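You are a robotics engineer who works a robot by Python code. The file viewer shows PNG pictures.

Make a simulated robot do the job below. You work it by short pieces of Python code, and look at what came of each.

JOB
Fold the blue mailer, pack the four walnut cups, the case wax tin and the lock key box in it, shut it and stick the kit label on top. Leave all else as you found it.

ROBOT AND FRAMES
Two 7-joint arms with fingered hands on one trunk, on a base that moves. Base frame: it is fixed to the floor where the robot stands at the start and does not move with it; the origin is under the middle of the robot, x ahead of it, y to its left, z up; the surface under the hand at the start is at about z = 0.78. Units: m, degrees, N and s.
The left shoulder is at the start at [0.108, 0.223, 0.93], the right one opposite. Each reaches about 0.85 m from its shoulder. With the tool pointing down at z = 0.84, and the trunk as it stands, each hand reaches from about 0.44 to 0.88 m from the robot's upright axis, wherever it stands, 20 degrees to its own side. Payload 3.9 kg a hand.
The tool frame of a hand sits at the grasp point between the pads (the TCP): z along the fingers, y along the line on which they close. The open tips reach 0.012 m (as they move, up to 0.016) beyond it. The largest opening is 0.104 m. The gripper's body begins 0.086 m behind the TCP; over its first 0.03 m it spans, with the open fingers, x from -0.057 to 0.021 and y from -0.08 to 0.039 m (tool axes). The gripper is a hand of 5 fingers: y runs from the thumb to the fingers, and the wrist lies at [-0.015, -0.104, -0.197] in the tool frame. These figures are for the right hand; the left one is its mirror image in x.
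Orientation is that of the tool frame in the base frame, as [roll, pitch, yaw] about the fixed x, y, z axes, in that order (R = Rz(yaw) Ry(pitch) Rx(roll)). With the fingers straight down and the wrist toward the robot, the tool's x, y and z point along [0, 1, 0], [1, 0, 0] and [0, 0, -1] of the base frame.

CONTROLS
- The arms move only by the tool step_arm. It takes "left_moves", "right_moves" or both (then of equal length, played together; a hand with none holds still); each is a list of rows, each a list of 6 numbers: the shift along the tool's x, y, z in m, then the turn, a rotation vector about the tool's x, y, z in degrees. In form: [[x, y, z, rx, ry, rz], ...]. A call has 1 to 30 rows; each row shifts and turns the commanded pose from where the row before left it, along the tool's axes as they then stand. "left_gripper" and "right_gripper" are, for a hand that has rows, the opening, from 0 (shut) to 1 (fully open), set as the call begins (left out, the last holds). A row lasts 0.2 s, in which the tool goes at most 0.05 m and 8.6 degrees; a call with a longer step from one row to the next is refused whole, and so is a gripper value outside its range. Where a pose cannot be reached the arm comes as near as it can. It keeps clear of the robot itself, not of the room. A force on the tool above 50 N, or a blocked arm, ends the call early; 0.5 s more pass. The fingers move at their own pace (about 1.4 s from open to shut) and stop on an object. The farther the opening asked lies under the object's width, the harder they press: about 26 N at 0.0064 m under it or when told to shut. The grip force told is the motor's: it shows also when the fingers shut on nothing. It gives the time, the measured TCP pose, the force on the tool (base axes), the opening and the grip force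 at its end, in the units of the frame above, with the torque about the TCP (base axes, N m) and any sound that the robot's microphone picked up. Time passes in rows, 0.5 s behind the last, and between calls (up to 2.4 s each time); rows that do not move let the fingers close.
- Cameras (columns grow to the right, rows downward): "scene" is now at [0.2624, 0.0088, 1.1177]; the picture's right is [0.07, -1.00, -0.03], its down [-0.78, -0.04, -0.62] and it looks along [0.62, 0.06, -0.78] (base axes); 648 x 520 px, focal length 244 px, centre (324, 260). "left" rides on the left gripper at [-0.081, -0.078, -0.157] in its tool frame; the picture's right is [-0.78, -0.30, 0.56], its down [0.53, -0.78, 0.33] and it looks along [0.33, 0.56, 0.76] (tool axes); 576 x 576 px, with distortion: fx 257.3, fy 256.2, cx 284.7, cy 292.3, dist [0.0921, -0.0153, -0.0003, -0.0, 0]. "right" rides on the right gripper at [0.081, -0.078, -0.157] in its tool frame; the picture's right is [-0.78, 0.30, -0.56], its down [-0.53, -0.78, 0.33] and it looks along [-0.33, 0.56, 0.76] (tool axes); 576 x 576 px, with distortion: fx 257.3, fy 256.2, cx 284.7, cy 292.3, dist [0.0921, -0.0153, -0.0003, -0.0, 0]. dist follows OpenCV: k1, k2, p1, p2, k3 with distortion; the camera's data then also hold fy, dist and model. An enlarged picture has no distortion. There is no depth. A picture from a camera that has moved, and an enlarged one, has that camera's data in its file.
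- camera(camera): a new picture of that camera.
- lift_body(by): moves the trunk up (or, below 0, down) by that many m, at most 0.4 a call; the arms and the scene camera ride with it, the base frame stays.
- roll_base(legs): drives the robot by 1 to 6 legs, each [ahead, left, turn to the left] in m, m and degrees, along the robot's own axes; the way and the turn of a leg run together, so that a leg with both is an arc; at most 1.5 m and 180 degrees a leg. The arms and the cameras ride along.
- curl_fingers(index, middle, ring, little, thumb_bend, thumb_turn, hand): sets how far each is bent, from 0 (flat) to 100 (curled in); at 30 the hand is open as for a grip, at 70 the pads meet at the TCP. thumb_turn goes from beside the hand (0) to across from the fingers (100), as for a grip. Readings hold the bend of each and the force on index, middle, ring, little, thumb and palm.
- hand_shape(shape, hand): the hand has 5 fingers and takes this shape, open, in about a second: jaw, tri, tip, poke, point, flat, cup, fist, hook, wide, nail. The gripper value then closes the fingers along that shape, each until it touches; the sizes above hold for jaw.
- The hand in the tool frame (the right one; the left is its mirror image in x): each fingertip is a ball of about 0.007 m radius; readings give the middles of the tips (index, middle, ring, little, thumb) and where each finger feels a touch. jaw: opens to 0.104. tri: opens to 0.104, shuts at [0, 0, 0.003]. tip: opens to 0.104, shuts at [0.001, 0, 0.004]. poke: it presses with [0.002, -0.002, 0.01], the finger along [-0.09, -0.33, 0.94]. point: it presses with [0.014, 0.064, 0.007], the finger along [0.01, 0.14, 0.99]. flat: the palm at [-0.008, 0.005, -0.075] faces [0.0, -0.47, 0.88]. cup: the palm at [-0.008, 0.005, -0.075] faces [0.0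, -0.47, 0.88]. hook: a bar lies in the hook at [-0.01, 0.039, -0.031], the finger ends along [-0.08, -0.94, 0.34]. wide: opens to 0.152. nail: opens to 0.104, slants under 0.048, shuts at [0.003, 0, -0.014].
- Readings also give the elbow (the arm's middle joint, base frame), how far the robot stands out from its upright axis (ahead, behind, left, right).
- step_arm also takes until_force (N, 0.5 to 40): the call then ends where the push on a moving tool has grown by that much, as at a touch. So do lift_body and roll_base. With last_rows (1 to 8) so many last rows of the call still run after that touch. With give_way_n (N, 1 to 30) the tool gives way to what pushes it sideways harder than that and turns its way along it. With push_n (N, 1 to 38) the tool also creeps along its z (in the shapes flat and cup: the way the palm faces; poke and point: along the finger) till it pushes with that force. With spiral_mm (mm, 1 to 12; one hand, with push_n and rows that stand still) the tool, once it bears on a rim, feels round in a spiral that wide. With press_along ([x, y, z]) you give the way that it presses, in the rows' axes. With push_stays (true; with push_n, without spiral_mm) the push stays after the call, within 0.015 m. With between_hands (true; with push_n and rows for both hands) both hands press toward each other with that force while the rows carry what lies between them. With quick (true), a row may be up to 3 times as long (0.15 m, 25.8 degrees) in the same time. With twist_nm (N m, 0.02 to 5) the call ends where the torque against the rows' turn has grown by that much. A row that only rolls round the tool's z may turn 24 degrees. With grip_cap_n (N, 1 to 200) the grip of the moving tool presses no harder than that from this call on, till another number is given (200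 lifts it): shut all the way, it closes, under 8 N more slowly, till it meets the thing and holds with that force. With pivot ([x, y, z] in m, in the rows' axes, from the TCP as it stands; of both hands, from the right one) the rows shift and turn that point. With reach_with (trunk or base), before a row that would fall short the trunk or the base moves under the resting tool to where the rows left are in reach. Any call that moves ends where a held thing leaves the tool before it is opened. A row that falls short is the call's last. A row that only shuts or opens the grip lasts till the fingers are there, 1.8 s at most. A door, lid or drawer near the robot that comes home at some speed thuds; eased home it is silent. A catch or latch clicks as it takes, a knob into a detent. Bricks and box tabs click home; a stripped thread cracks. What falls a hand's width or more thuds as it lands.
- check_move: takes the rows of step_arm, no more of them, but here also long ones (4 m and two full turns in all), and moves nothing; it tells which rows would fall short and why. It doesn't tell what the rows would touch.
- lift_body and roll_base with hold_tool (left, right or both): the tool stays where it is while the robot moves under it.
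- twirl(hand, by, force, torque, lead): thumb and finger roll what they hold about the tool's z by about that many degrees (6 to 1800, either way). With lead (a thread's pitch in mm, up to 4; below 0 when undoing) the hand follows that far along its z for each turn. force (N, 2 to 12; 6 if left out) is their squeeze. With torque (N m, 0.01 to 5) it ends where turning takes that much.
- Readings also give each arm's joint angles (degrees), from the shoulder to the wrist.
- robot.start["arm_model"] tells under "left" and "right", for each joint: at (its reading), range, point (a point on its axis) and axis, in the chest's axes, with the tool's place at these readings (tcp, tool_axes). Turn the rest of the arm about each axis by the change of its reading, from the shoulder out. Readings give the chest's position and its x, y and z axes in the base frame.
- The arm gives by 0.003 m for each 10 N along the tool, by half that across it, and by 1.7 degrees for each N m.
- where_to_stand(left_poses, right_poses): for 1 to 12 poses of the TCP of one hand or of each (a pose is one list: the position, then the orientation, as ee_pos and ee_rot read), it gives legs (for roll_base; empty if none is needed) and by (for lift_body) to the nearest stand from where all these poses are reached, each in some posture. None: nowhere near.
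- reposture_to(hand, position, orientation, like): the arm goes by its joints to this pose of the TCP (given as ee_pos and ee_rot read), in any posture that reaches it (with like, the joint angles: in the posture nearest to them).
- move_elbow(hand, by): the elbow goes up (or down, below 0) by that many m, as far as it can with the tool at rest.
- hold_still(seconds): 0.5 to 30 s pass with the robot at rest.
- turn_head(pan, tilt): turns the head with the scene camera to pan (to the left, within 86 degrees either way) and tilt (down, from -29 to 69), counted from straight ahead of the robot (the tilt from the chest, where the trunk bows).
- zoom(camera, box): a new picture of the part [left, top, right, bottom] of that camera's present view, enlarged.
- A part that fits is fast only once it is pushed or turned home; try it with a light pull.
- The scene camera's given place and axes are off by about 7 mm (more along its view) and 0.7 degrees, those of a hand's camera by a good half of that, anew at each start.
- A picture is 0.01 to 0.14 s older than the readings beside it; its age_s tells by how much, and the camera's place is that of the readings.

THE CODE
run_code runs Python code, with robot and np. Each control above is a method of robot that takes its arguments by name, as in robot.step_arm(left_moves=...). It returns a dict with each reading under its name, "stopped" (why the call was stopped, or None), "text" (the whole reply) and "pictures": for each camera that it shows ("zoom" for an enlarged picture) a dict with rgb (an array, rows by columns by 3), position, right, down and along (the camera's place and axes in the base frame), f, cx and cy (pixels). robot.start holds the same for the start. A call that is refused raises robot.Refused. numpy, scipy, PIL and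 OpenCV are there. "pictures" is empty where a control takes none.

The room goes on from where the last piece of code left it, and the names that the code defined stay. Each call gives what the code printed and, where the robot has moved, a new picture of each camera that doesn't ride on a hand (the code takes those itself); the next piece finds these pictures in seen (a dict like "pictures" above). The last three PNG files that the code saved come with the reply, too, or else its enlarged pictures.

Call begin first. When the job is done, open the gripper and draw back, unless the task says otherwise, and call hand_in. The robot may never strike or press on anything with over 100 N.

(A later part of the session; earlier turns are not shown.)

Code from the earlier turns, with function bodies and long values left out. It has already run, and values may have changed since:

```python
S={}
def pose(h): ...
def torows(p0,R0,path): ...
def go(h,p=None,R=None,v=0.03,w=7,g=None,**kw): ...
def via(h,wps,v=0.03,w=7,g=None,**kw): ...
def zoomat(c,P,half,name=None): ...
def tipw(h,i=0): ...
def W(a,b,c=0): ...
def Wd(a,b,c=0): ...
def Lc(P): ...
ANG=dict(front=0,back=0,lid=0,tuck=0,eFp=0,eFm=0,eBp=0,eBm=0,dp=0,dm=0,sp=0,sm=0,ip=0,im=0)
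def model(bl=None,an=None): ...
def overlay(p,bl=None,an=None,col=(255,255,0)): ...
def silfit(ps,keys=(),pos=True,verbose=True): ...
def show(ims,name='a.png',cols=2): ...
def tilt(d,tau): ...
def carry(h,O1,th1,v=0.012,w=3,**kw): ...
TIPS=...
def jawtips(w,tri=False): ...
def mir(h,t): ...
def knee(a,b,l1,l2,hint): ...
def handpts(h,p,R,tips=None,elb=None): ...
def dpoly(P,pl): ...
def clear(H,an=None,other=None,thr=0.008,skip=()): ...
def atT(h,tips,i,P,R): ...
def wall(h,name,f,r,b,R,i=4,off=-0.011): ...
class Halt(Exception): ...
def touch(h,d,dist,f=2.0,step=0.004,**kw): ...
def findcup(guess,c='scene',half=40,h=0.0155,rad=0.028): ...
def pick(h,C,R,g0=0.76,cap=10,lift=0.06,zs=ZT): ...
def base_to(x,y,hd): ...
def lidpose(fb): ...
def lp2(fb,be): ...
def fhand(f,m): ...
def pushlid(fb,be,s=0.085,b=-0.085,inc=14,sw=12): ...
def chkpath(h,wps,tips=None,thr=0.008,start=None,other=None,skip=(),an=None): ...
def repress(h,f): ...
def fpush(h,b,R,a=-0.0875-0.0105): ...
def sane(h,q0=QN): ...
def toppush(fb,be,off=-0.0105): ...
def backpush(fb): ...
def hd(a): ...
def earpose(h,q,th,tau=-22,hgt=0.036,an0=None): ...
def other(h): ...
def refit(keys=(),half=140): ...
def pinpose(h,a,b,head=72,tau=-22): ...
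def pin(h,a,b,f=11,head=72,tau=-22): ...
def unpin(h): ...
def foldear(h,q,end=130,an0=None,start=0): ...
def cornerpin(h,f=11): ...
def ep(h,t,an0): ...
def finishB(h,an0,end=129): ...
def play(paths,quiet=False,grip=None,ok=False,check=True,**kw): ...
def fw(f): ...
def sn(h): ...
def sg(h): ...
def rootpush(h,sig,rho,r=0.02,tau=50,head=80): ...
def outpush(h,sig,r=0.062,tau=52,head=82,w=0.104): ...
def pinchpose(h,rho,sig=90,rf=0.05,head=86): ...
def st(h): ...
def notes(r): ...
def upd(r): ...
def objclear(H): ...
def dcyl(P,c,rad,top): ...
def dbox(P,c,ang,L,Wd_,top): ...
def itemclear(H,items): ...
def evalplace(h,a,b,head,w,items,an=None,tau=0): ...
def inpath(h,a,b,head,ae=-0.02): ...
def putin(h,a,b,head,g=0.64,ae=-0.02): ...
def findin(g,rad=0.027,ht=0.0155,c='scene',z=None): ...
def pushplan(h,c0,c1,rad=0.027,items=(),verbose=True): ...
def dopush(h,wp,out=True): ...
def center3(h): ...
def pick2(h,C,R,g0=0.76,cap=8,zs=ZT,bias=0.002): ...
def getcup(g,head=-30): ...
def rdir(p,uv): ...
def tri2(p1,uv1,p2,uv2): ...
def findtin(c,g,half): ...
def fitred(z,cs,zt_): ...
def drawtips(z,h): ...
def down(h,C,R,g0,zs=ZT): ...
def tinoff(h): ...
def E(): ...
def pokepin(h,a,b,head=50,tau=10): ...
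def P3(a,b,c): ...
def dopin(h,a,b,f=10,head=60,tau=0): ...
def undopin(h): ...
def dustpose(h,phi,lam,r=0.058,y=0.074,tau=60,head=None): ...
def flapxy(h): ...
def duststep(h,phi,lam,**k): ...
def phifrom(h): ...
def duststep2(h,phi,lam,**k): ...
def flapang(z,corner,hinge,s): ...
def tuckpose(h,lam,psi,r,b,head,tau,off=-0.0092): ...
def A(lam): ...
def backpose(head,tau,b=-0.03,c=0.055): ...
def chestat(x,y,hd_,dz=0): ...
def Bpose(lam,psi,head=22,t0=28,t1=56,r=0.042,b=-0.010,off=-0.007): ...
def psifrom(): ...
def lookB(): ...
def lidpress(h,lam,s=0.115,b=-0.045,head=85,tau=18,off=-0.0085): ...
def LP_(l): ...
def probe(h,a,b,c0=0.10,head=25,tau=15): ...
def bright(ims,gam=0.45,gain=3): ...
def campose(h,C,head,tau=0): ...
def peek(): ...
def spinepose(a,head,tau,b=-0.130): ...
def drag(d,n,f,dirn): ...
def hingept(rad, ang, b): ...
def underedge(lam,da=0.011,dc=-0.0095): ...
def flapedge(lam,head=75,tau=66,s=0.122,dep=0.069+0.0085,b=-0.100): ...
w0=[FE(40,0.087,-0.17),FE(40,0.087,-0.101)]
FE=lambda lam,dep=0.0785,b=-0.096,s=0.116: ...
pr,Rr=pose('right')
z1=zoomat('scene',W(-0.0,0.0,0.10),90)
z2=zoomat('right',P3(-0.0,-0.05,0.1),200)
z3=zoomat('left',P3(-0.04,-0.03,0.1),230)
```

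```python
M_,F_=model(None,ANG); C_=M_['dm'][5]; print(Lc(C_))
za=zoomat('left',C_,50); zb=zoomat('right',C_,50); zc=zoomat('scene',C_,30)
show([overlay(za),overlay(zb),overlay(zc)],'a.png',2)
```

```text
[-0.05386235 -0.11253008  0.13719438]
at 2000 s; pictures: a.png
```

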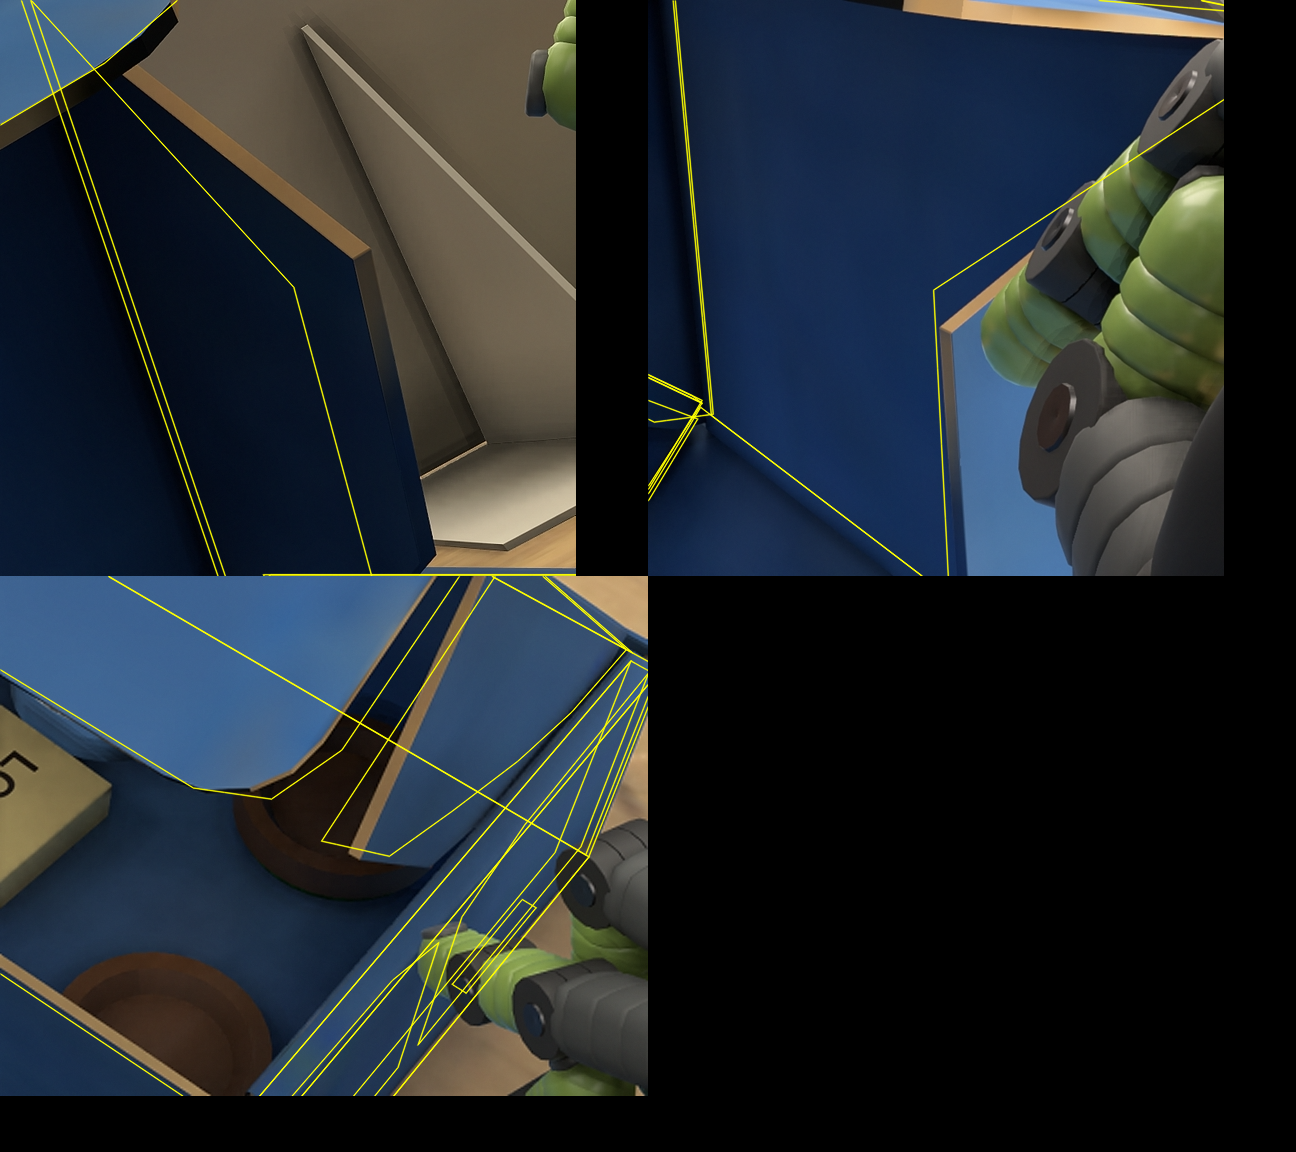

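```python
for a_,b_ in (((za,(362,253)),(zb,(946-648,331))),((za,(362,253)),(zc,(356,856-576))),((zb,(946-648,331)),(zc,(356,856-576)))):
    P_,e=tri2(*a_,*b_); print(np.round(Lc(P_),4),round(e,4))
```

```text
[-0.0554 -0.1218  0.1346] 0.0039
[-0.0536 -0.1214  0.1372] 0.0027
[-0.051  -0.1184  0.1333] 0.0027
at 2000 s; pictures: none, as the robot has not moved
```

```python
ANG['dm']=90
HL=handpts('left',*pose('left'),TIPS['poke'])
for C in ((-0.10,-0.09,0.26),(-0.12,-0.10,0.24),(-0.13,-0.12,0.28)):
  for head in (20,50,80):
    for tau in (-25,-10):
        p_,R_=campose('right',P3(*C),head,tau)
        c=clear(handpts('right',p_,R_,TIPS['poke']),None,HL,0.02)
        t=robot.check_move(right_moves=torows(*pose('right'),[(p_,R_)]))['text'][:22]
        print(C,head,tau,np.round(Lc(p_),3),t,min([v for k,v in c.items() if k!='hands']+[99]),c['hands'][0])
```

```text
(-0.1, -0.09, 0.26) 20 -25 [-0.068 -0.165  0.085] right hand would fall  0 93
(-0.1, -0.09, 0.26) 20 -10 [-0.026 -0.149  0.092] every row is in reach
 -8 93
(-0.1, -0.09, 0.26) 50 -25 [-0.035 -0.139  0.085] every row is in reach
 -18 94
(-0.1, -0.09, 0.26) 50 -10 [-0.006 -0.104  0.092] every row is in reach
 -16 95
(-0.1, -0.09, 0.26) 80 -25 [-0.019 -0.1    0.085] every row is in reach
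 -18 59
(-0.1, -0.09, 0.26) 80 -10 [-0.012 -0.055  0.092] every row is in reach
 -18 54
(-0.12, -0.1, 0.24) 20 -25 [-0.088 -0.175  0.065] right hand would fall  10 89
(-0.12, -0.1, 0.24) 20 -10 [-0.046 -0.159  0.072] every row is in reach
 2 90
(-0.12, -0.1, 0.24) 50 -25 [-0.055 -0.149  0.065] every row is in reach
 -18 91
(-0.12, -0.1, 0.24) 50 -10 [-0.026 -0.114  0.072] every row is in reach
 -17 92
(-0.12, -0.1, 0.24) 80 -25 [-0.039 -0.11   0.065] every row is in reach
 -25 53
(-0.12, -0.1, 0.24) 80 -10 [-0.032 -0.065  0.072] every row is in reach
 -22 38
(-0.13, -0.12, 0.28) 20 -25 [-0.098 -0.195  0.105] right hand would fall  99 122
(-0.13, -0.12, 0.28) 20 -10 [-0.056 -0.179  0.112] right hand would fall  99 122
(-0.13, -0.12, 0.28) 50 -25 [-0.065 -0.169  0.105] right hand would fall  -17 114
(-0.13, -0.12, 0.28) 50 -10 [-0.036 -0.134  0.112] every row is in reach
 -18 110
(-0.13, -0.12, 0.28) 80 -25 [-0.049 -0.13   0.105] every row is in reach
 -18 62
(-0.13, -0.12, 0.28) 80 -10 [-0.042 -0.085  0.112] every row is in reach
 -18 53
at 2000 s; pictures: scene
```

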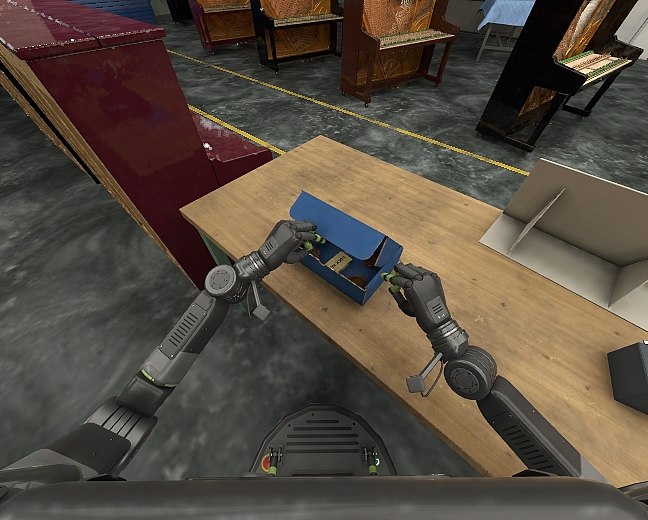

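```python
h='left'
p,R=pose(h)
go(h,p+Wd(-0.008,0,-0.02),R,v=0.008,quiet=True); st(h)
go(h,p+Wd(-0.016,0,-0.04),R,v=0.008,quiet=True); st(h)
go(h,p+Wd(-0.06,0,-0.05),R,v=0.012,quiet=True); st(h)
z1=zoomat('scene',W(-0.0,0.0,0.10),90); z2=zoomat('right',P3(-0.0,-0.05,0.1),200); z3=zoomat('left',P3(-0.04,-0.03,0.1),230)
ANG['lid']=48
silfit([z1,z2,z3],('lid','tuck'),True)
show([overlay(z1),overlay(z2),overlay(z3)],'a.png',2); st('left')
```

```text
thumb [-0.1308  0.0141  0.1507] idx [-0.0889  0.0054  0.1387] mid [-0.1326  0.0298  0.1533] w 0.0 [0.9, 0.0, 0.0, 0.0, 0.0, 0.0] [-0.6, 0.4, -0.5] other [-0.2, -0.5, 1.0]
 thumb [-0.1372  0.0151  0.1324] idx [-0.097   0.0057  0.1191] mid [-0.139   0.0308  0.1349] w 0.0 [0.4, 0.1, 0.0, 0.0, 0.0, 0.1] [-0.3, 0.0, 0.3] other [0.3, -1.0, -0.5]
 thumb [-0.1831  0.0161  0.1235] idx [-0.143   0.0087  0.11  ] mid [-0.1848  0.0319  0.1261] w 0.0 [0.1, 0.0, 0.1, 0.0, 0.1, 0.0] [-0.2, -0.1, -0.7] other [0.3, 0.2, 0.0]
O [0.602  0.5184 0.78  ] th 354.09 {'lid': np.float64(54.5), 'tuck': np.float64(75.7)}
 thumb [-0.1832  0.0132  0.1235] idx [-0.1431  0.0062  0.11  ] mid [-0.1851  0.029   0.1261] w 0.0 [0.1, 0.0, 0.1, 0.0, 0.1, 0.0] [-0.2, -0.1, -0.7] other [0.3, 0.2, 0.0]
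at 2004 s; pictures: scene, a.png
```

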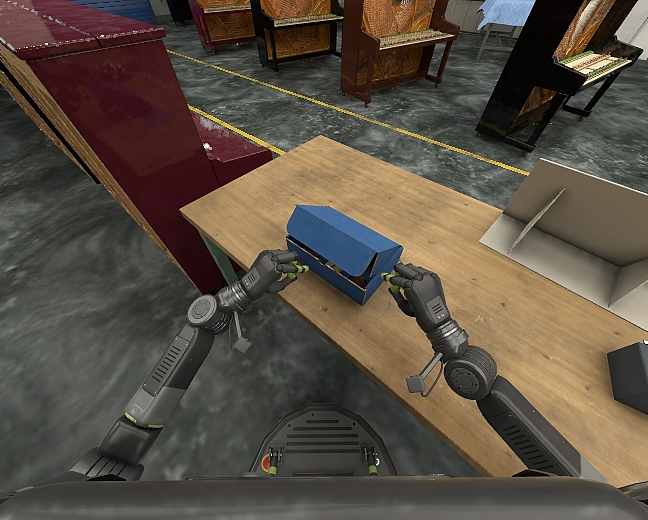

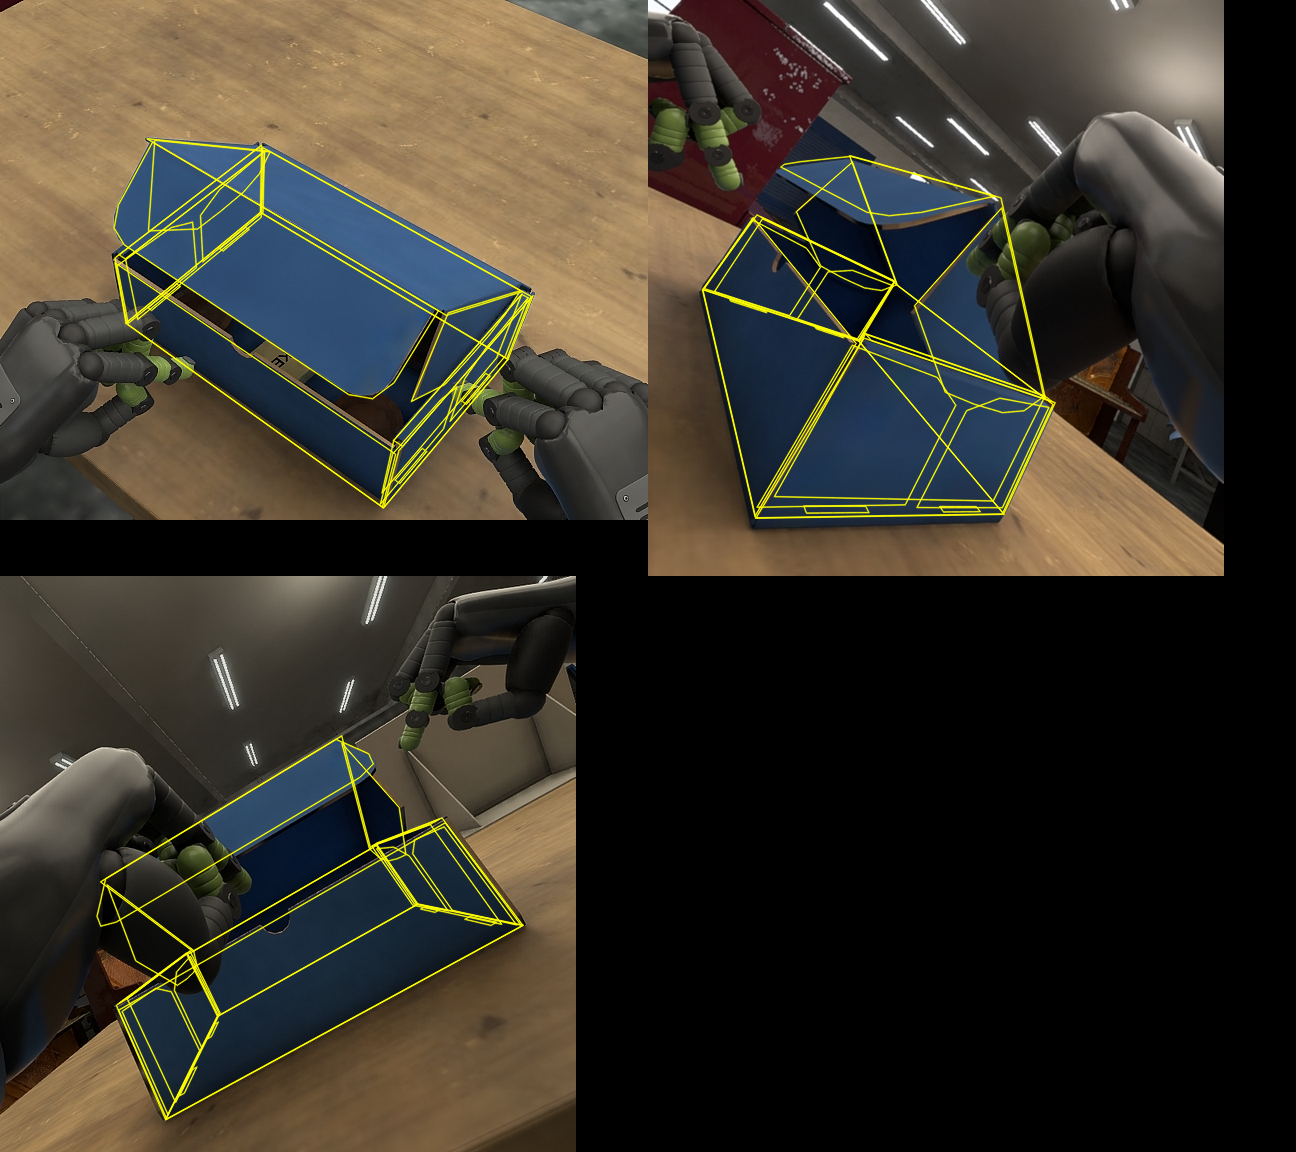

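```python
def wedge(lam,dep=0.026,b=-0.106,s=0.163,head=80,tau=68):
    return flapedge(lam,head,tau,s,dep,b)
for head in (70,80,90):
  for tau in (60,70):
    out=[]
    for lam,dep in ((54.5,0.045),(54.5,0.028),(20,0.026),(-22,0.026)):
        p_,R_=wedge(lam,dep,head=head,tau=tau); c=clear(handpts('right',p_,R_,TIPS['poke']),{'lid':lam},None,0.004); out.append(c)
    t=robot.check_move(right_moves=torows(*pose('right'),[wedge(l,head=head,tau=tau) for l in (54,25,0,-22)]))['text'][:22]
    print(head,tau,t,out)
for tau in (25,35,45):
    R_=tilt(hd(-20),tau); p_=atT('left',TIPS['poke'],0,P3(-0.087,0.003,0.077),R_)
    print(tau,clear(handpts('left',p_,R_,TIPS['poke']),{'lid':44},None,0.012),clear(handpts('left',p_,R_,TIPS['poke']),{'lid':54},None,0.012),robot.check_move(left_moves=torows(*pose('left'),[(p_,R_)]))['text'][:22])
```

```text
70 60 every row is in reach
 [{'f0d/tuck': -7}, {'f0d/tuck': -8}, {'f0d/tuck': -9}, {'thd/dm': 3, 'th1/dm': 0, 'f0d/tuck': -6}]
70 70 every row is in reach
 [{'f0d/tuck': -4}, {'f0d/tuck': -7}, {'th1/dm': 4, 'f0d/tuck': -7}, {'thd/dm': 0, 'th1/dm': -3, 'f0d/tuck': -2}]
80 60 every row is in reach
 [{'f2p/lid': 4, 'f0d/tuck': -5}, {'f0d/tuck': -7}, {'f0d/tuck': -9}, {'th1/dm': 2, 'f0d/tuck': -6}]
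80 70 every row is in reach
 [{'f0d/tuck': -2}, {'f0d/tuck': -6}, {'th1/dm': 3, 'f0d/tuck': -7}, {'thd/dm': 2, 'th1/dm': -1, 'f0d/tuck': -3}]
90 60 every row is in reach
 [{'f2k/lid': 1, 'f2d/lid': 2, 'f2p/lid': 1, 'f2k/dm': 3, 'f2d/dm': 4, 'f2p/dm': 3, 'f0d/tuck': -4}, {'f0d/tuck': -6}, {'f0d/tuck': -9}, {'th1/dm': 3, 'f0d/tuck': -6}]
90 70 every row is in reach
 [{'f0d/tuck': -1}, {'f0d/tuck': -4}, {'th1/dm': 2, 'f0d/tuck': -6}, {'thd/dm': 3, 'th1/dm': 0, 'f0d/tuck': -4}]
25 {'f0d/front': -6, 'f0p/tuck': -3, 'palm/tuck': -13, 'f1p/tuck': -10, 'f2p/tuck': -8, 'f3p/tuck': -9} {'f0d/front': -6, 'f2k/tuck': 9, 'thd/tuck': 9, 'f0p/tuck': -10, 'palm/tuck': 3, 'f1p/tuck': -9, 'f2d/tuck': -2, 'f0d/tuck': 5, 'f2p/tuck': -10, 'f3k/tuck': 1, 'f1k/tuck': 8, 'f3d/tuck': -7, 'f1d/tuck': 3, 'f3p/tuck': -9} every row is in reach

35 {'f0d/front': -6, 'f0p/tuck': 11, 'palm/tuck': -3, 'f1p/tuck': -2, 'f2p/tuck': -2, 'f3p/tuck': 1} {'f0d/front': -6, 'f2k/tuck': 8, 'f0p/tuck': -9, 'palm/tuck': 9, 'f1p/tuck': -9, 'f2d/tuck': 1, 'f0d/tuck': 3, 'f2p/tuck': -10, 'f3k/tuck': 1, 'f1k/tuck': 7, 'f3d/tuck': -4, 'f1d/tuck': 3, 'f3p/tuck': -9} every row is in reach

45 {'f0d/front': -6, 'f1p/tuck': 11, 'f2p/tuck': 12} {'f0d/front': -6, 'f2k/tuck': 5, 'f0p/tuck': 0, 'f1p/tuck': -9, 'f2d/tuck': 3, 'f0d/tuck': 6, 'f2p/tuck': -10, 'f3k/tuck': -1, 'f1k/tuck': 2, 'f3d/tuck': -2, 'f1d/tuck': 2, 'f3p/tuck': -9} every row is in reach
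at 2004 s; pictures: scene
```

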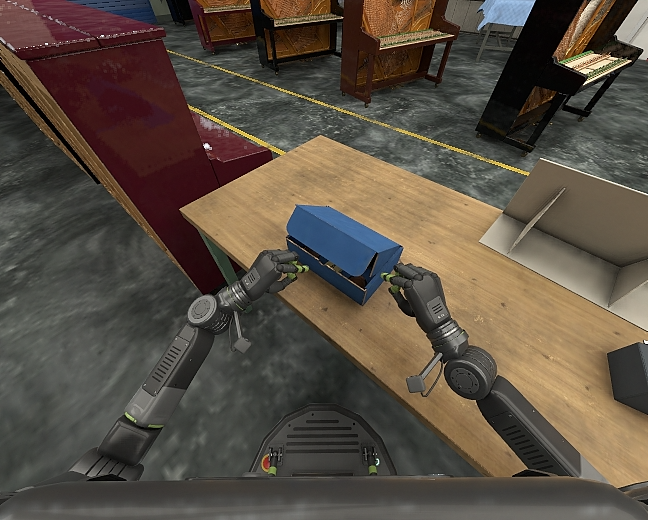

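```python
for lam,dep in ((54.5,0.05),(54.5,0.03),(20,0.028),(-22,0.028)):
    for s in (0.152,0.156,0.160):
        p_,R_=wedge(lam,dep,b=-0.108,s=s,head=84,tau=70); c=clear(handpts('right',p_,R_,TIPS['poke']),{'lid':lam},None,0.008); print(lam,dep,s,c)
```

```text
54.5 0.05 0.152 {'f1p/lid': 8, 'f0d/dm': 4, 'th1/dm': 7}
54.5 0.05 0.156 {'f0d/dm': 7, 'f0d/tuck': 6}
54.5 0.05 0.16 {'f0d/tuck': 3}
54.5 0.03 0.152 {'thd/dm': 5, 'f0d/dm': -3, 'th1/dm': 3, 'f0d/tuck': 5}
54.5 0.03 0.156 {'thd/dm': 7, 'f0d/dm': 1, 'th1/dm': 5, 'f0d/tuck': 2}
54.5 0.03 0.16 {'f0d/dm': 4, 'th1/dm': 7, 'f0d/tuck': -1}
20 0.028 0.152 {'thd/dm': 4, 'f0d/dm': 0, 'th1/dm': 2, 'f0d/tuck': 3}
20 0.028 0.156 {'thd/dm': 4, 'f0d/dm': 3, 'th1/dm': 2, 'f0d/tuck': 1}
20 0.028 0.16 {'thd/dm': 6, 'f0d/dm': 6, 'th1/dm': 3, 'f0d/tuck': -3}
-22 0.028 0.152 {'thd/dm': 4, 'f0d/dm': 0, 'th1/dm': 2, 'f0d/tuck': 7}
-22 0.028 0.156 {'thd/dm': 4, 'f0d/dm': 3, 'th1/dm': 2, 'f0d/tuck': 4}
-22 0.028 0.16 {'thd/dm': 4, 'f0d/dm': 6, 'th1/dm': 2, 'f0d/tuck': 1}
at 2004 s; pictures: none, as the robot has not moved
```

```python
WG=lambda lam,dep=0.028,b=-0.108,s=0.156: wedge(lam,dep,b,s,84,70)
w0=[WG(54.5,0.052,-0.165),WG(54.5,0.052,-0.108)]
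print(chkpath('right',w0,tips=TIPS['poke']))
via('right',w0[:1],v=0.02,quiet=True)
via('right',w0[1:],v=0.008,quiet=True,until_force=2.5,ok=True); st('right')
za=zoomat('left',tipw('right'),70); zc=zoomat('scene',tipw('right'),40); zb=zoomat('right',tipw('right'),80)
show([za['rgb'],zb['rgb'],zc['rgb']],'a.png',2)
```

```text
{'f0d/dm': 4, 'f0d/tuck': 6}
 thumb [-0.0771 -0.1486  0.1421] idx [-0.0689 -0.1072  0.1294] mid [-0.0632 -0.1561  0.1435] w 0.0 [0.0, 0.1, 0.1, 0.1, 0.1, 0.0] [0.0, -0.2, 0.6] other [-0.1, -0.2, 0.4]
at 2008 s; pictures: scene, a.png
```

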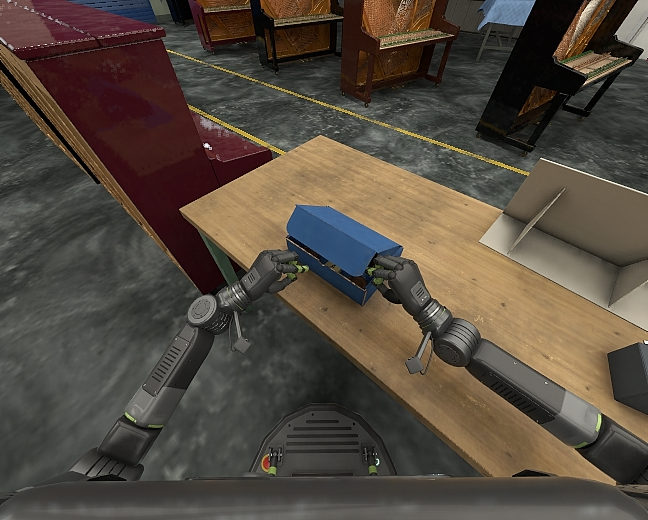

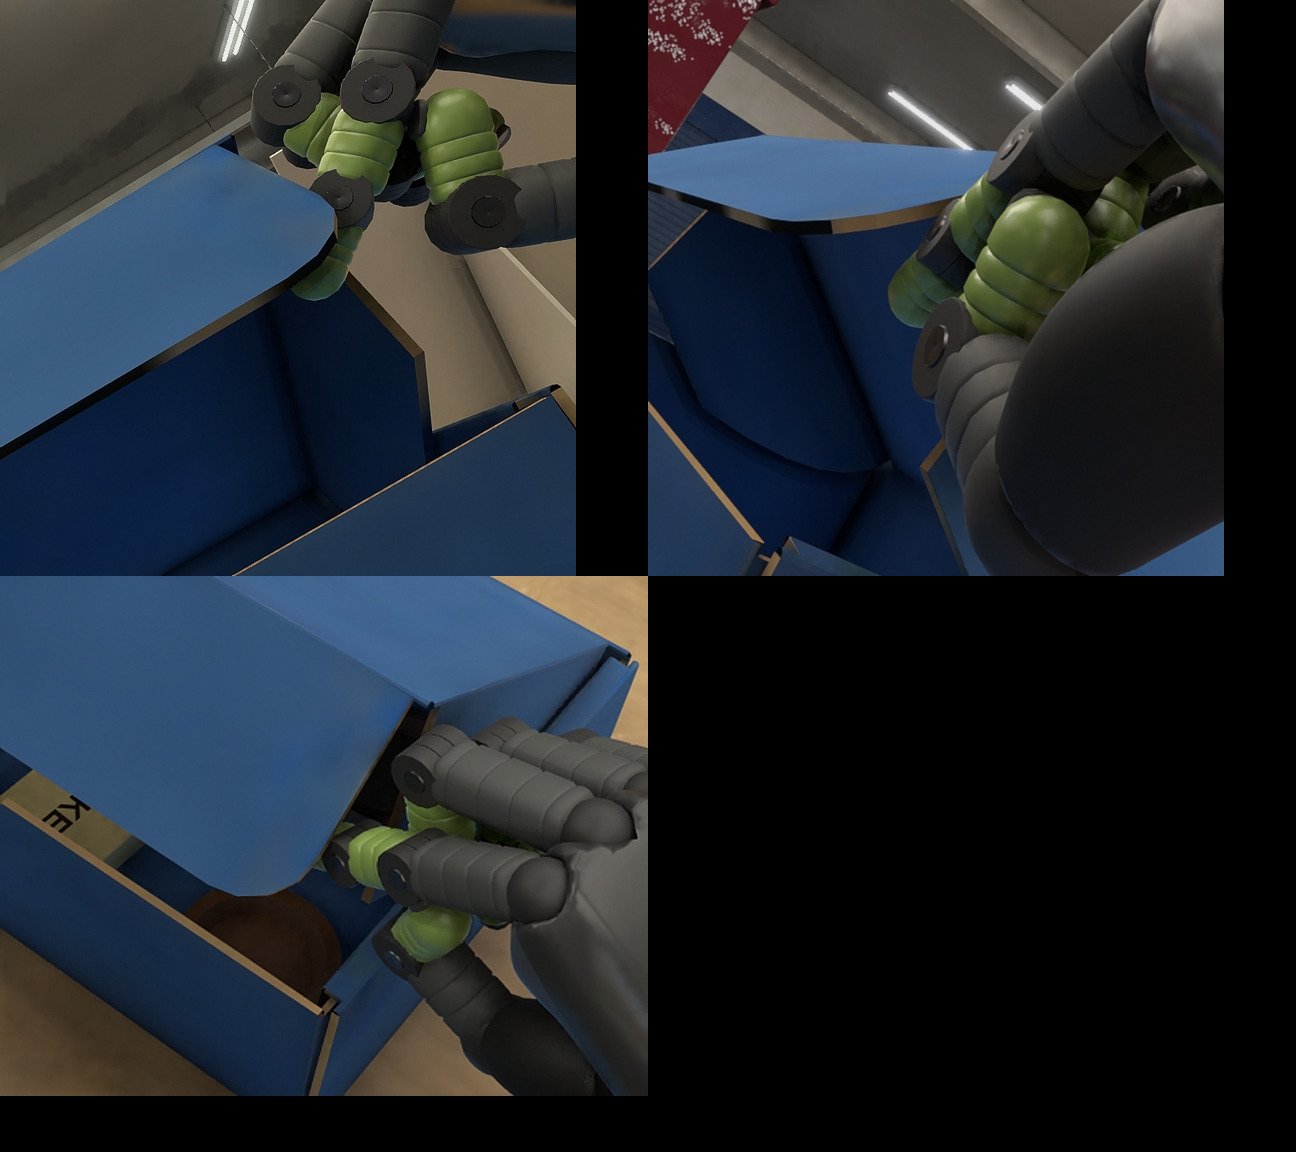

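```python
via('right',[WG(54.5,0.04,-0.106),WG(52,0.03,-0.106),WG(48,0.028,-0.106),WG(44,0.028,-0.106)],v=0.006,quiet=True,until_force=3,ok=True); st('right')
z1=zoomat('scene',W(-0.0,0.0,0.10),90); z3=zoomat('left',P3(-0.04,-0.03,0.1),230)
ANG['lid']=45
silfit([z1,z3],('lid','tuck'),True)
za=zoomat('left',tipw('right'),70); zc=zoomat('scene',tipw('right'),40)
show([overlay(z1),overlay(z3),za['rgb'],zc['rgb']],'a.png',2); st('right')
```

```text
thumb [-0.0504 -0.1487  0.186 ] idx [-0.0427 -0.1063  0.1745] mid [-0.0366 -0.1562  0.1873] w 0.0 [0.7, 0.0, 0.0, 0.0, 0.1, 0.0] [-0.5, -0.4, 0.3] other [-0.2, -0.1, -0.1]
O [0.6012 0.5217 0.78  ] th 352.82 {'lid': np.float64(46.3), 'tuck': np.float64(74.0)}
 thumb [-0.046 -0.153  0.186] idx [-0.0392 -0.1104  0.1745] mid [-0.0319 -0.1602  0.1873] w 0.0 [0.7, 0.0, 0.0, 0.0, 0.1, 0.0] [-0.5, -0.4, 0.3] other [-0.2, -0.1, -0.1]
at 2010 s; pictures: scene, a.png
```

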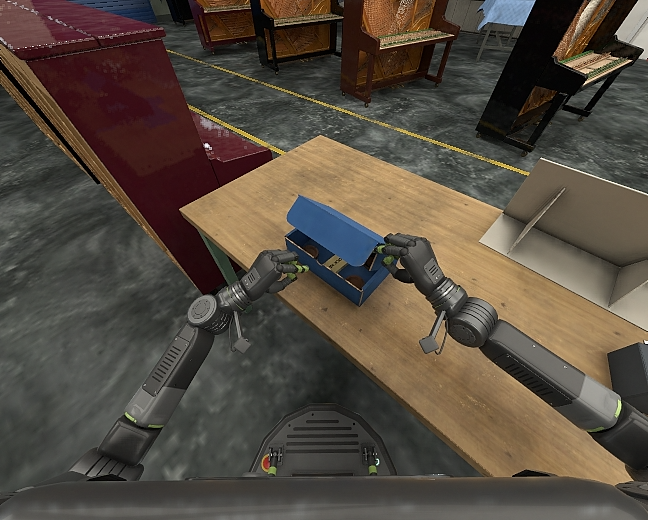

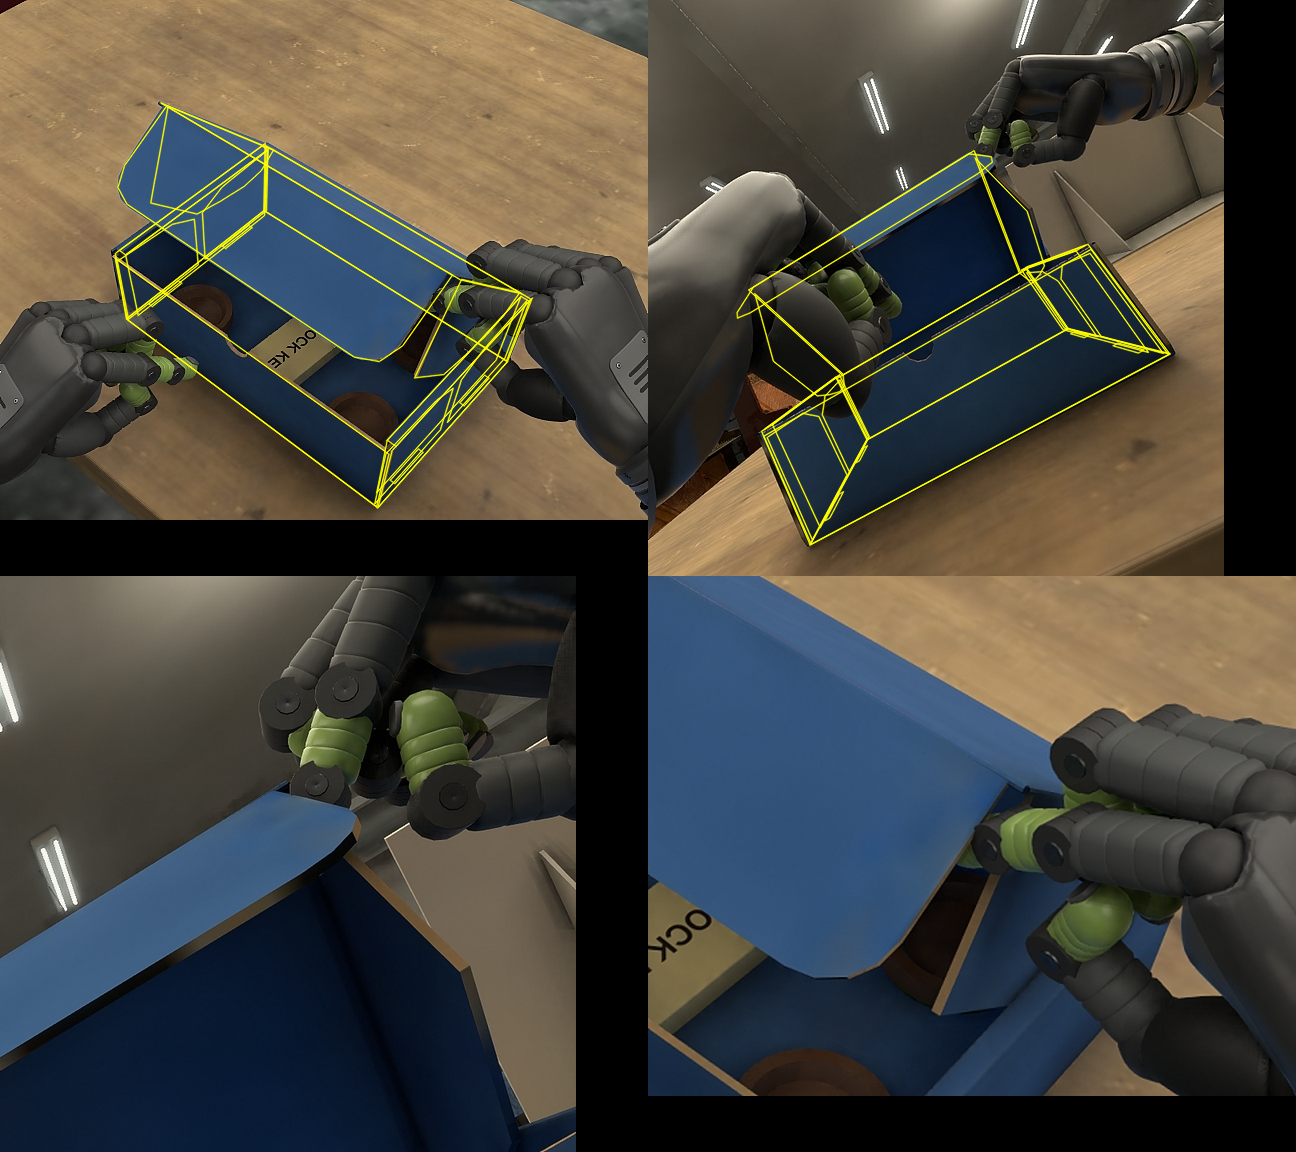

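```python
HR=handpts('right',*pose('right'),TIPS['poke'])
for head in (-10,-25):
  for tau in (50,58,66):
    R_=tilt(hd(head),tau); ah=-0.0845+(0.0085+0.008*np.sin(np.radians(tau-19)))/np.cos(np.radians(tau-19))
    wp=[(atT('left',TIPS['poke'],0,P3(*t),R_),R_) for t in ((-0.13,-0.075,0.095),(ah+0.003,-0.075,0.093),(ah+0.003,-0.075,0.072),(ah,-0.075,0.072))]
    print(head,tau,round(ah,4),chkpath('left',wp,tips=TIPS['poke'],other=HR,thr=0.012),robot.check_move(left_moves=torows(*pose('left'),wp))['text'][:22])
```

```text
-10 50 -0.0698 {'hands': 50, 'f0d/front': 5, 'f1p/tuck': -8, 'f1k/tuck': 4, 'f1d/tuck': 5, 'f2k/tuck': 9, 'f2d/tuck': 9, 'f2p/tuck': -9, 'f3k/tuck': 8, 'f3d/tuck': 9, 'f3p/tuck': -2, 'th1/front': -5, 'f0p/tuck': 1, 'thd/front': -3, 'palm/tuck': 3, 'f2k/front': 11} every row is in reach

-10 58 -0.0671 {'hands': 54, 'f0d/front': 4, 'f1p/tuck': -5, 'f1k/tuck': 7, 'f1d/tuck': 7, 'f2p/tuck': -1, 'thd/front': -6, 'th1/front': -8, 'f3p/tuck': 6, 'f0p/tuck': 9, 'palm/tuck': 11, 'f2k/front': 7, 'f1k/front': 11} every row is in reach

-10 66 -0.0635 {'hands': 58, 'f0d/front': 4, 'thd/front': -10, 'th1/front': -12, 'f1p/tuck': 2, 'f1k/tuck': 10, 'f1d/tuck': 10, 'f2p/tuck': 7, 'f2k/front': 1, 'f3k/front': 8, 'f1k/front': 6, 'f1d/front': 9} every row is in reach

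-25 50 -0.0698 {'hands': 49, 'f0d/front': 5, 'f2k/tuck': 8, 'f1p/tuck': -10, 'f2d/tuck': 9, 'f2p/tuck': -10, 'f1k/tuck': 4, 'f1d/tuck': 5, 'f3k/tuck': 8, 'f3d/tuck': 8, 'f3p/tuck': -9, 'palm/tuck': -11, 'th1/front': -7, 'f0p/tuck': -1, 'thd/front': -4, 'f2k/front': 10, 'f3k/front': 11} every row is in reach

-25 58 -0.0671 {'hands': 54, 'f0d/front': 5, 'f1p/tuck': -9, 'f2p/tuck': -7, 'f1k/tuck': 6, 'f1d/tuck': 7, 'f2k/tuck': 12, 'f3p/tuck': -4, 'thd/front': -7, 'th1/front': -10, 'palm/tuck': -5, 'f0p/tuck': 7, 'f2k/front': 5, 'f3k/front': 4, 'f1k/front': 10, 'f1d/front': 10} every row is in reach

-25 66 -0.0635 {'hands': 59, 'f0d/front': 5, 'thd/front': -9, 'th1/front': -11, 'f1p/tuck': -1, 'f2p/tuck': 1, 'f1k/tuck': 10, 'f1d/tuck': 10, 'palm/tuck': 2, 'f3p/tuck': 6, 'f3k/front': -3, 'f2k/front': -1, 'f2d/front': 5, 'f1k/front': 5, 'f1d/front': 4, 'f3d/front': 7} every row is in reach
at 2010 s; pictures: scene
```

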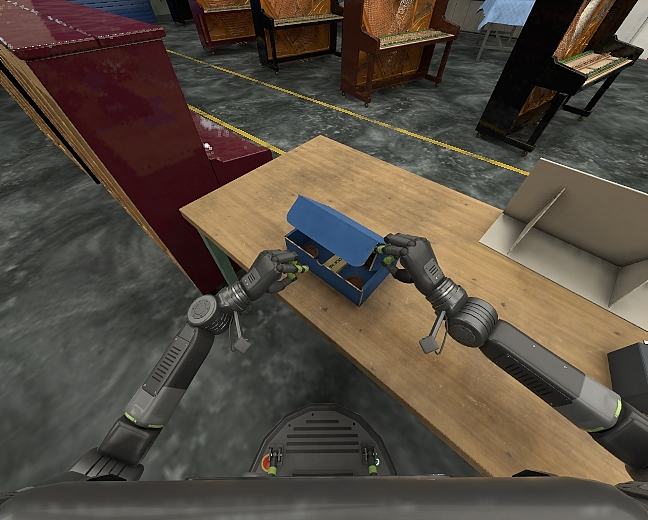

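```python
h='left'
R_=tilt(hd(-12),52)
wp=[(atT('left',TIPS['poke'],0,P3(*t),R_),R_) for t in ((-0.135,0.003,0.088),(-0.0855,0.003,0.084))]
print(chkpath('left',wp,tips=TIPS['poke'],other=HR,thr=0.012))
via(h,wp[:1],v=0.015,quiet=True); via(h,wp[1:],v=0.008,quiet=True,until_force=2.5,ok=True); st(h)
za=zoomat('left',tipw('left'),50); zc=zoomat('scene',tipw('left'),25); zb=zoomat('right',tipw('left'),40)
show([overlay(za),overlay(zb),overlay(zc)],'a.png',2)
```

```text
{'hands': 127, 'f0d/front': -2, 'f1p/tuck': 8, 'f2p/tuck': 12}
 thumb [-0.1195  0.0083  0.1087] idx [-0.0853  0.0037  0.0833] mid [-0.122   0.0237  0.1124] w 0.0 [0.1, 0.3, 0.1, 0.1, 0.1, 0.0] [-0.2, 0.3, -0.5] other [-0.1, 1.1, -0.4]
at 2015 s; pictures: scene, a.png
```

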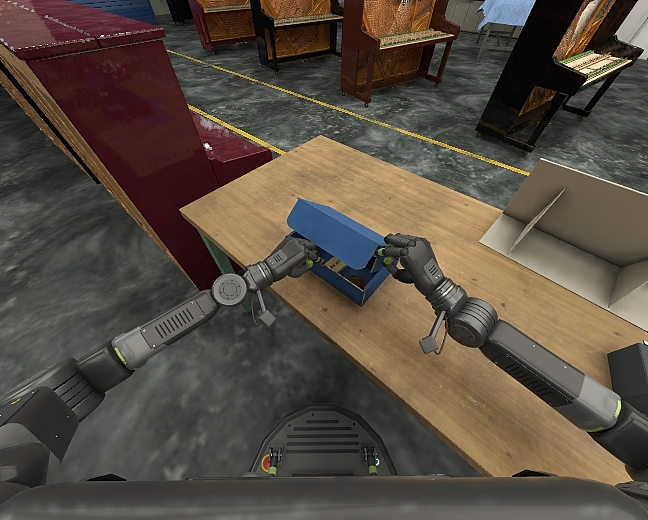

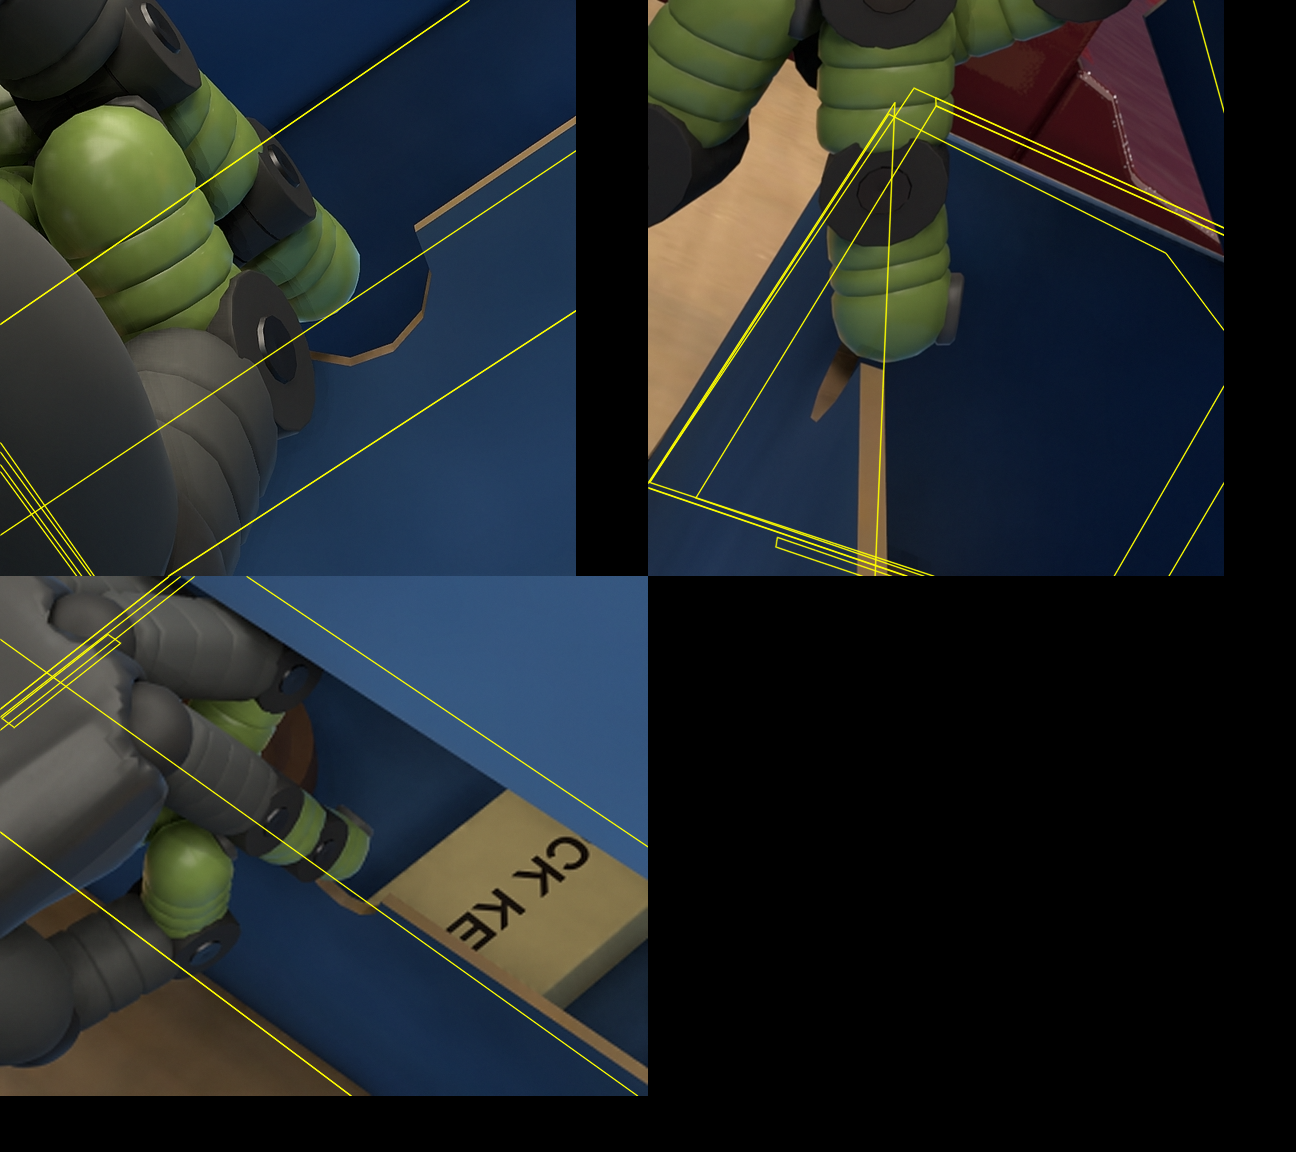

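```python
p,R=pose(h)
go(h,p+Wd(-0.001,-0.001,-0.004),R,v=0.004,quiet=True); st(h)
repress('left',6); st(h)
za=zoomat('left',tipw('left'),50); zb=zoomat('right',tipw('left'),40);z1=zoomat('scene',W(-0.0,0.0,0.10),90); zc=zoomat('scene',tipw('right'),40)
show([za['rgb'],zb['rgb'],overlay(z1),zc['rgb']],'a.png',2)
```

```text
thumb [-0.1187  0.0079  0.1066] idx [-0.0845  0.0034  0.0813] mid [-0.1212  0.0233  0.1104] w 0.0 [0.1, 0.0, 0.0, 0.0, 0.1, 0.0] [0.3, 0.4, -0.1] other [-0.5, -0.8, -1.6]
[2.2, -0.2, 2.5]
 thumb [-0.1185  0.0053  0.0928] idx [-0.08    0.0006  0.0698] mid [-0.1211  0.0207  0.0966] w 0.0 [3.1, 0.0, 0.0, 0.1, 0.1, 0.0] [2.2, -0.2, 2.5] other [0.0, 0.0, 0.1]
at 2018 s; pictures: scene, a.png
```

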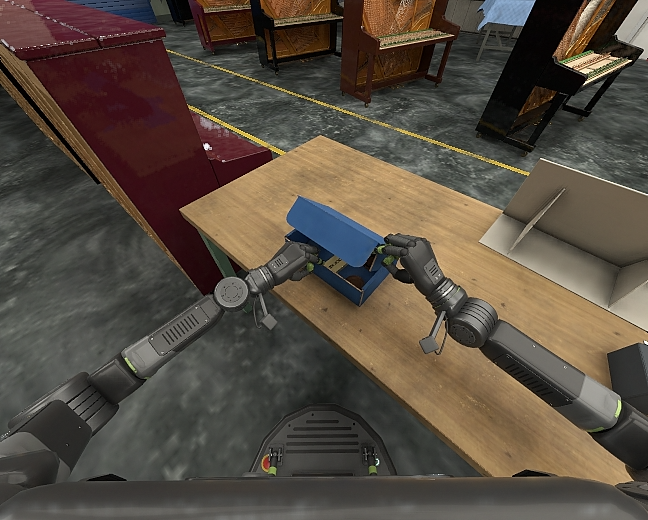

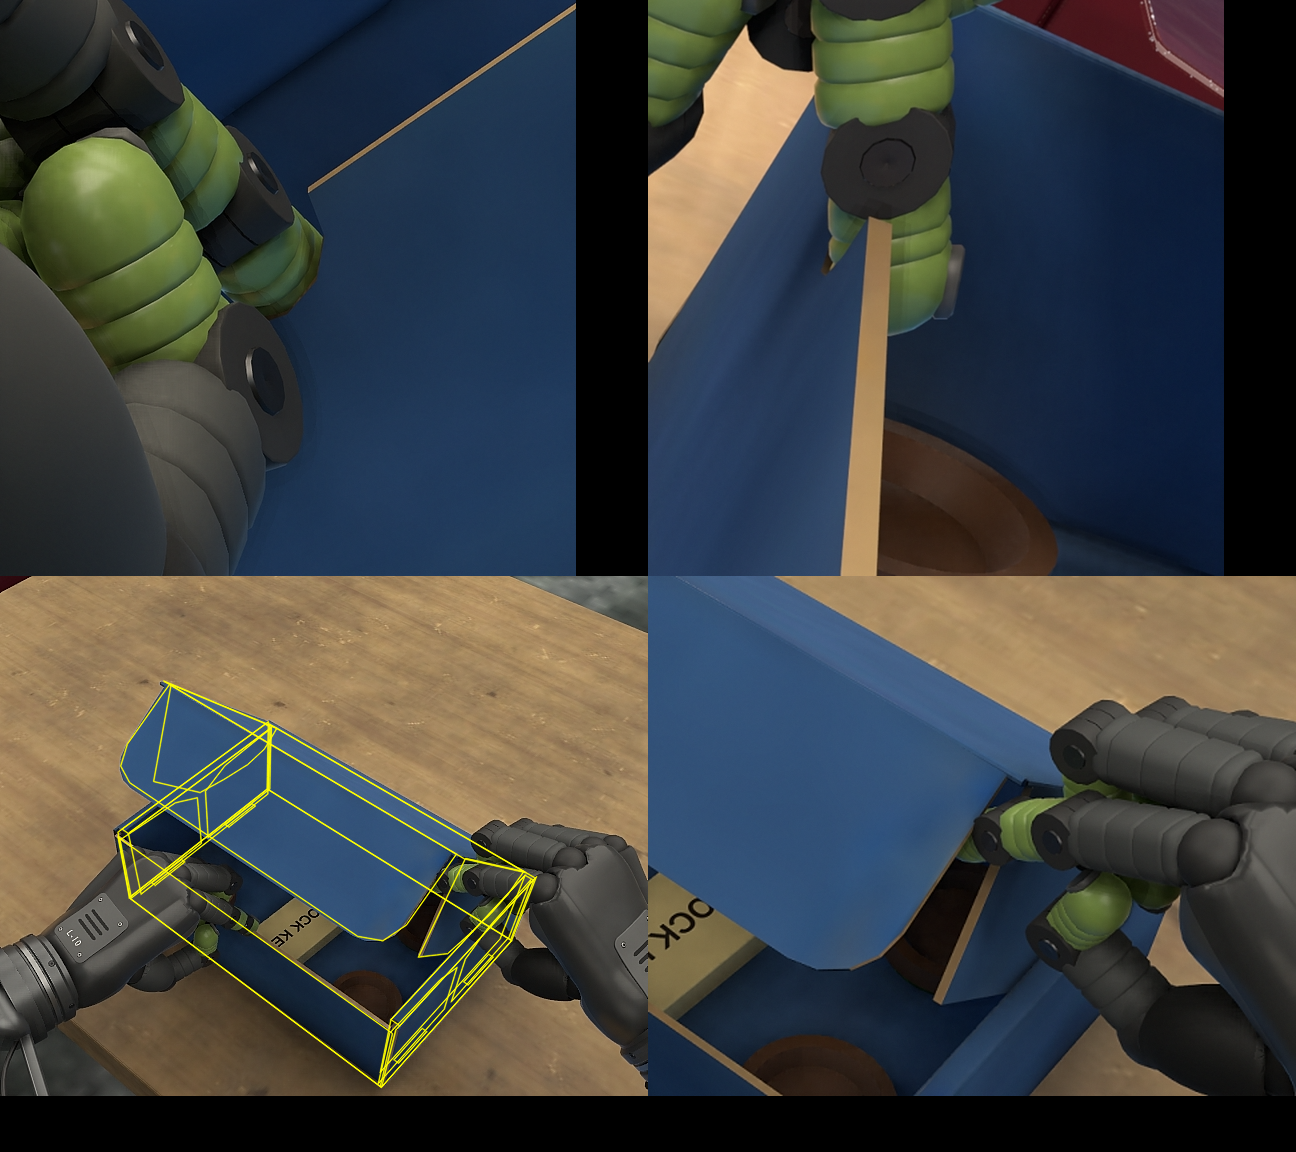

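```python
st('left')
WG=lambda lam,dep=0.026,b=-0.106,s=0.156,tau=70: wedge(lam,dep,b,s,84,tau)
via('right',[WG(44,0.028,-0.108)]+[WG(l,tau=t) for l,t in ((38,71),(32,73),(26,75))],v=0.008,quiet=True,until_force=4,ok=True); st('right'); st('left')
z1=zoomat('scene',W(-0.0,0.0,0.12),100); zc=zoomat('scene',tipw('right'),40)
ANG['lid']=27
silfit([z1],('lid','tuck'),False)
show([overlay(z1),zc['rgb']],'a.png',2)
```

```text
thumb [-0.1185  0.0053  0.0928] idx [-0.08    0.0006  0.0698] mid [-0.1211  0.0207  0.0966] w 0.0 [3.1, 0.0, 0.0, 0.1, 0.1, 0.0] [2.2, -0.2, 2.5] other [0.0, 0.0, 0.1]
 thumb [-0.0121 -0.1476  0.2166] idx [-0.0062 -0.1092  0.2013] mid [ 0.0017 -0.1551  0.2175] w 0.0 [2.7, 0.0, 0.0, 0.1, 0.0, 0.1] [-1.8, 0.9, 0.3] other [3.2, 0.9, 6.3]
 thumb [-0.1203  0.0057  0.0891] idx [-0.0837  0.0012  0.0653] mid [-0.1229  0.021   0.0928] w 0.0 [6.3, 0.1, 0.1, 0.0, 0.0, 0.0] [3.2, 0.9, 6.3] other [-1.8, 0.9, 0.3]
O [0.6012 0.5217 0.78  ] th 352.82 {'lid': np.float64(31.9), 'tuck': np.float64(69.4)}
at 2020 s; pictures: scene, a.png
```

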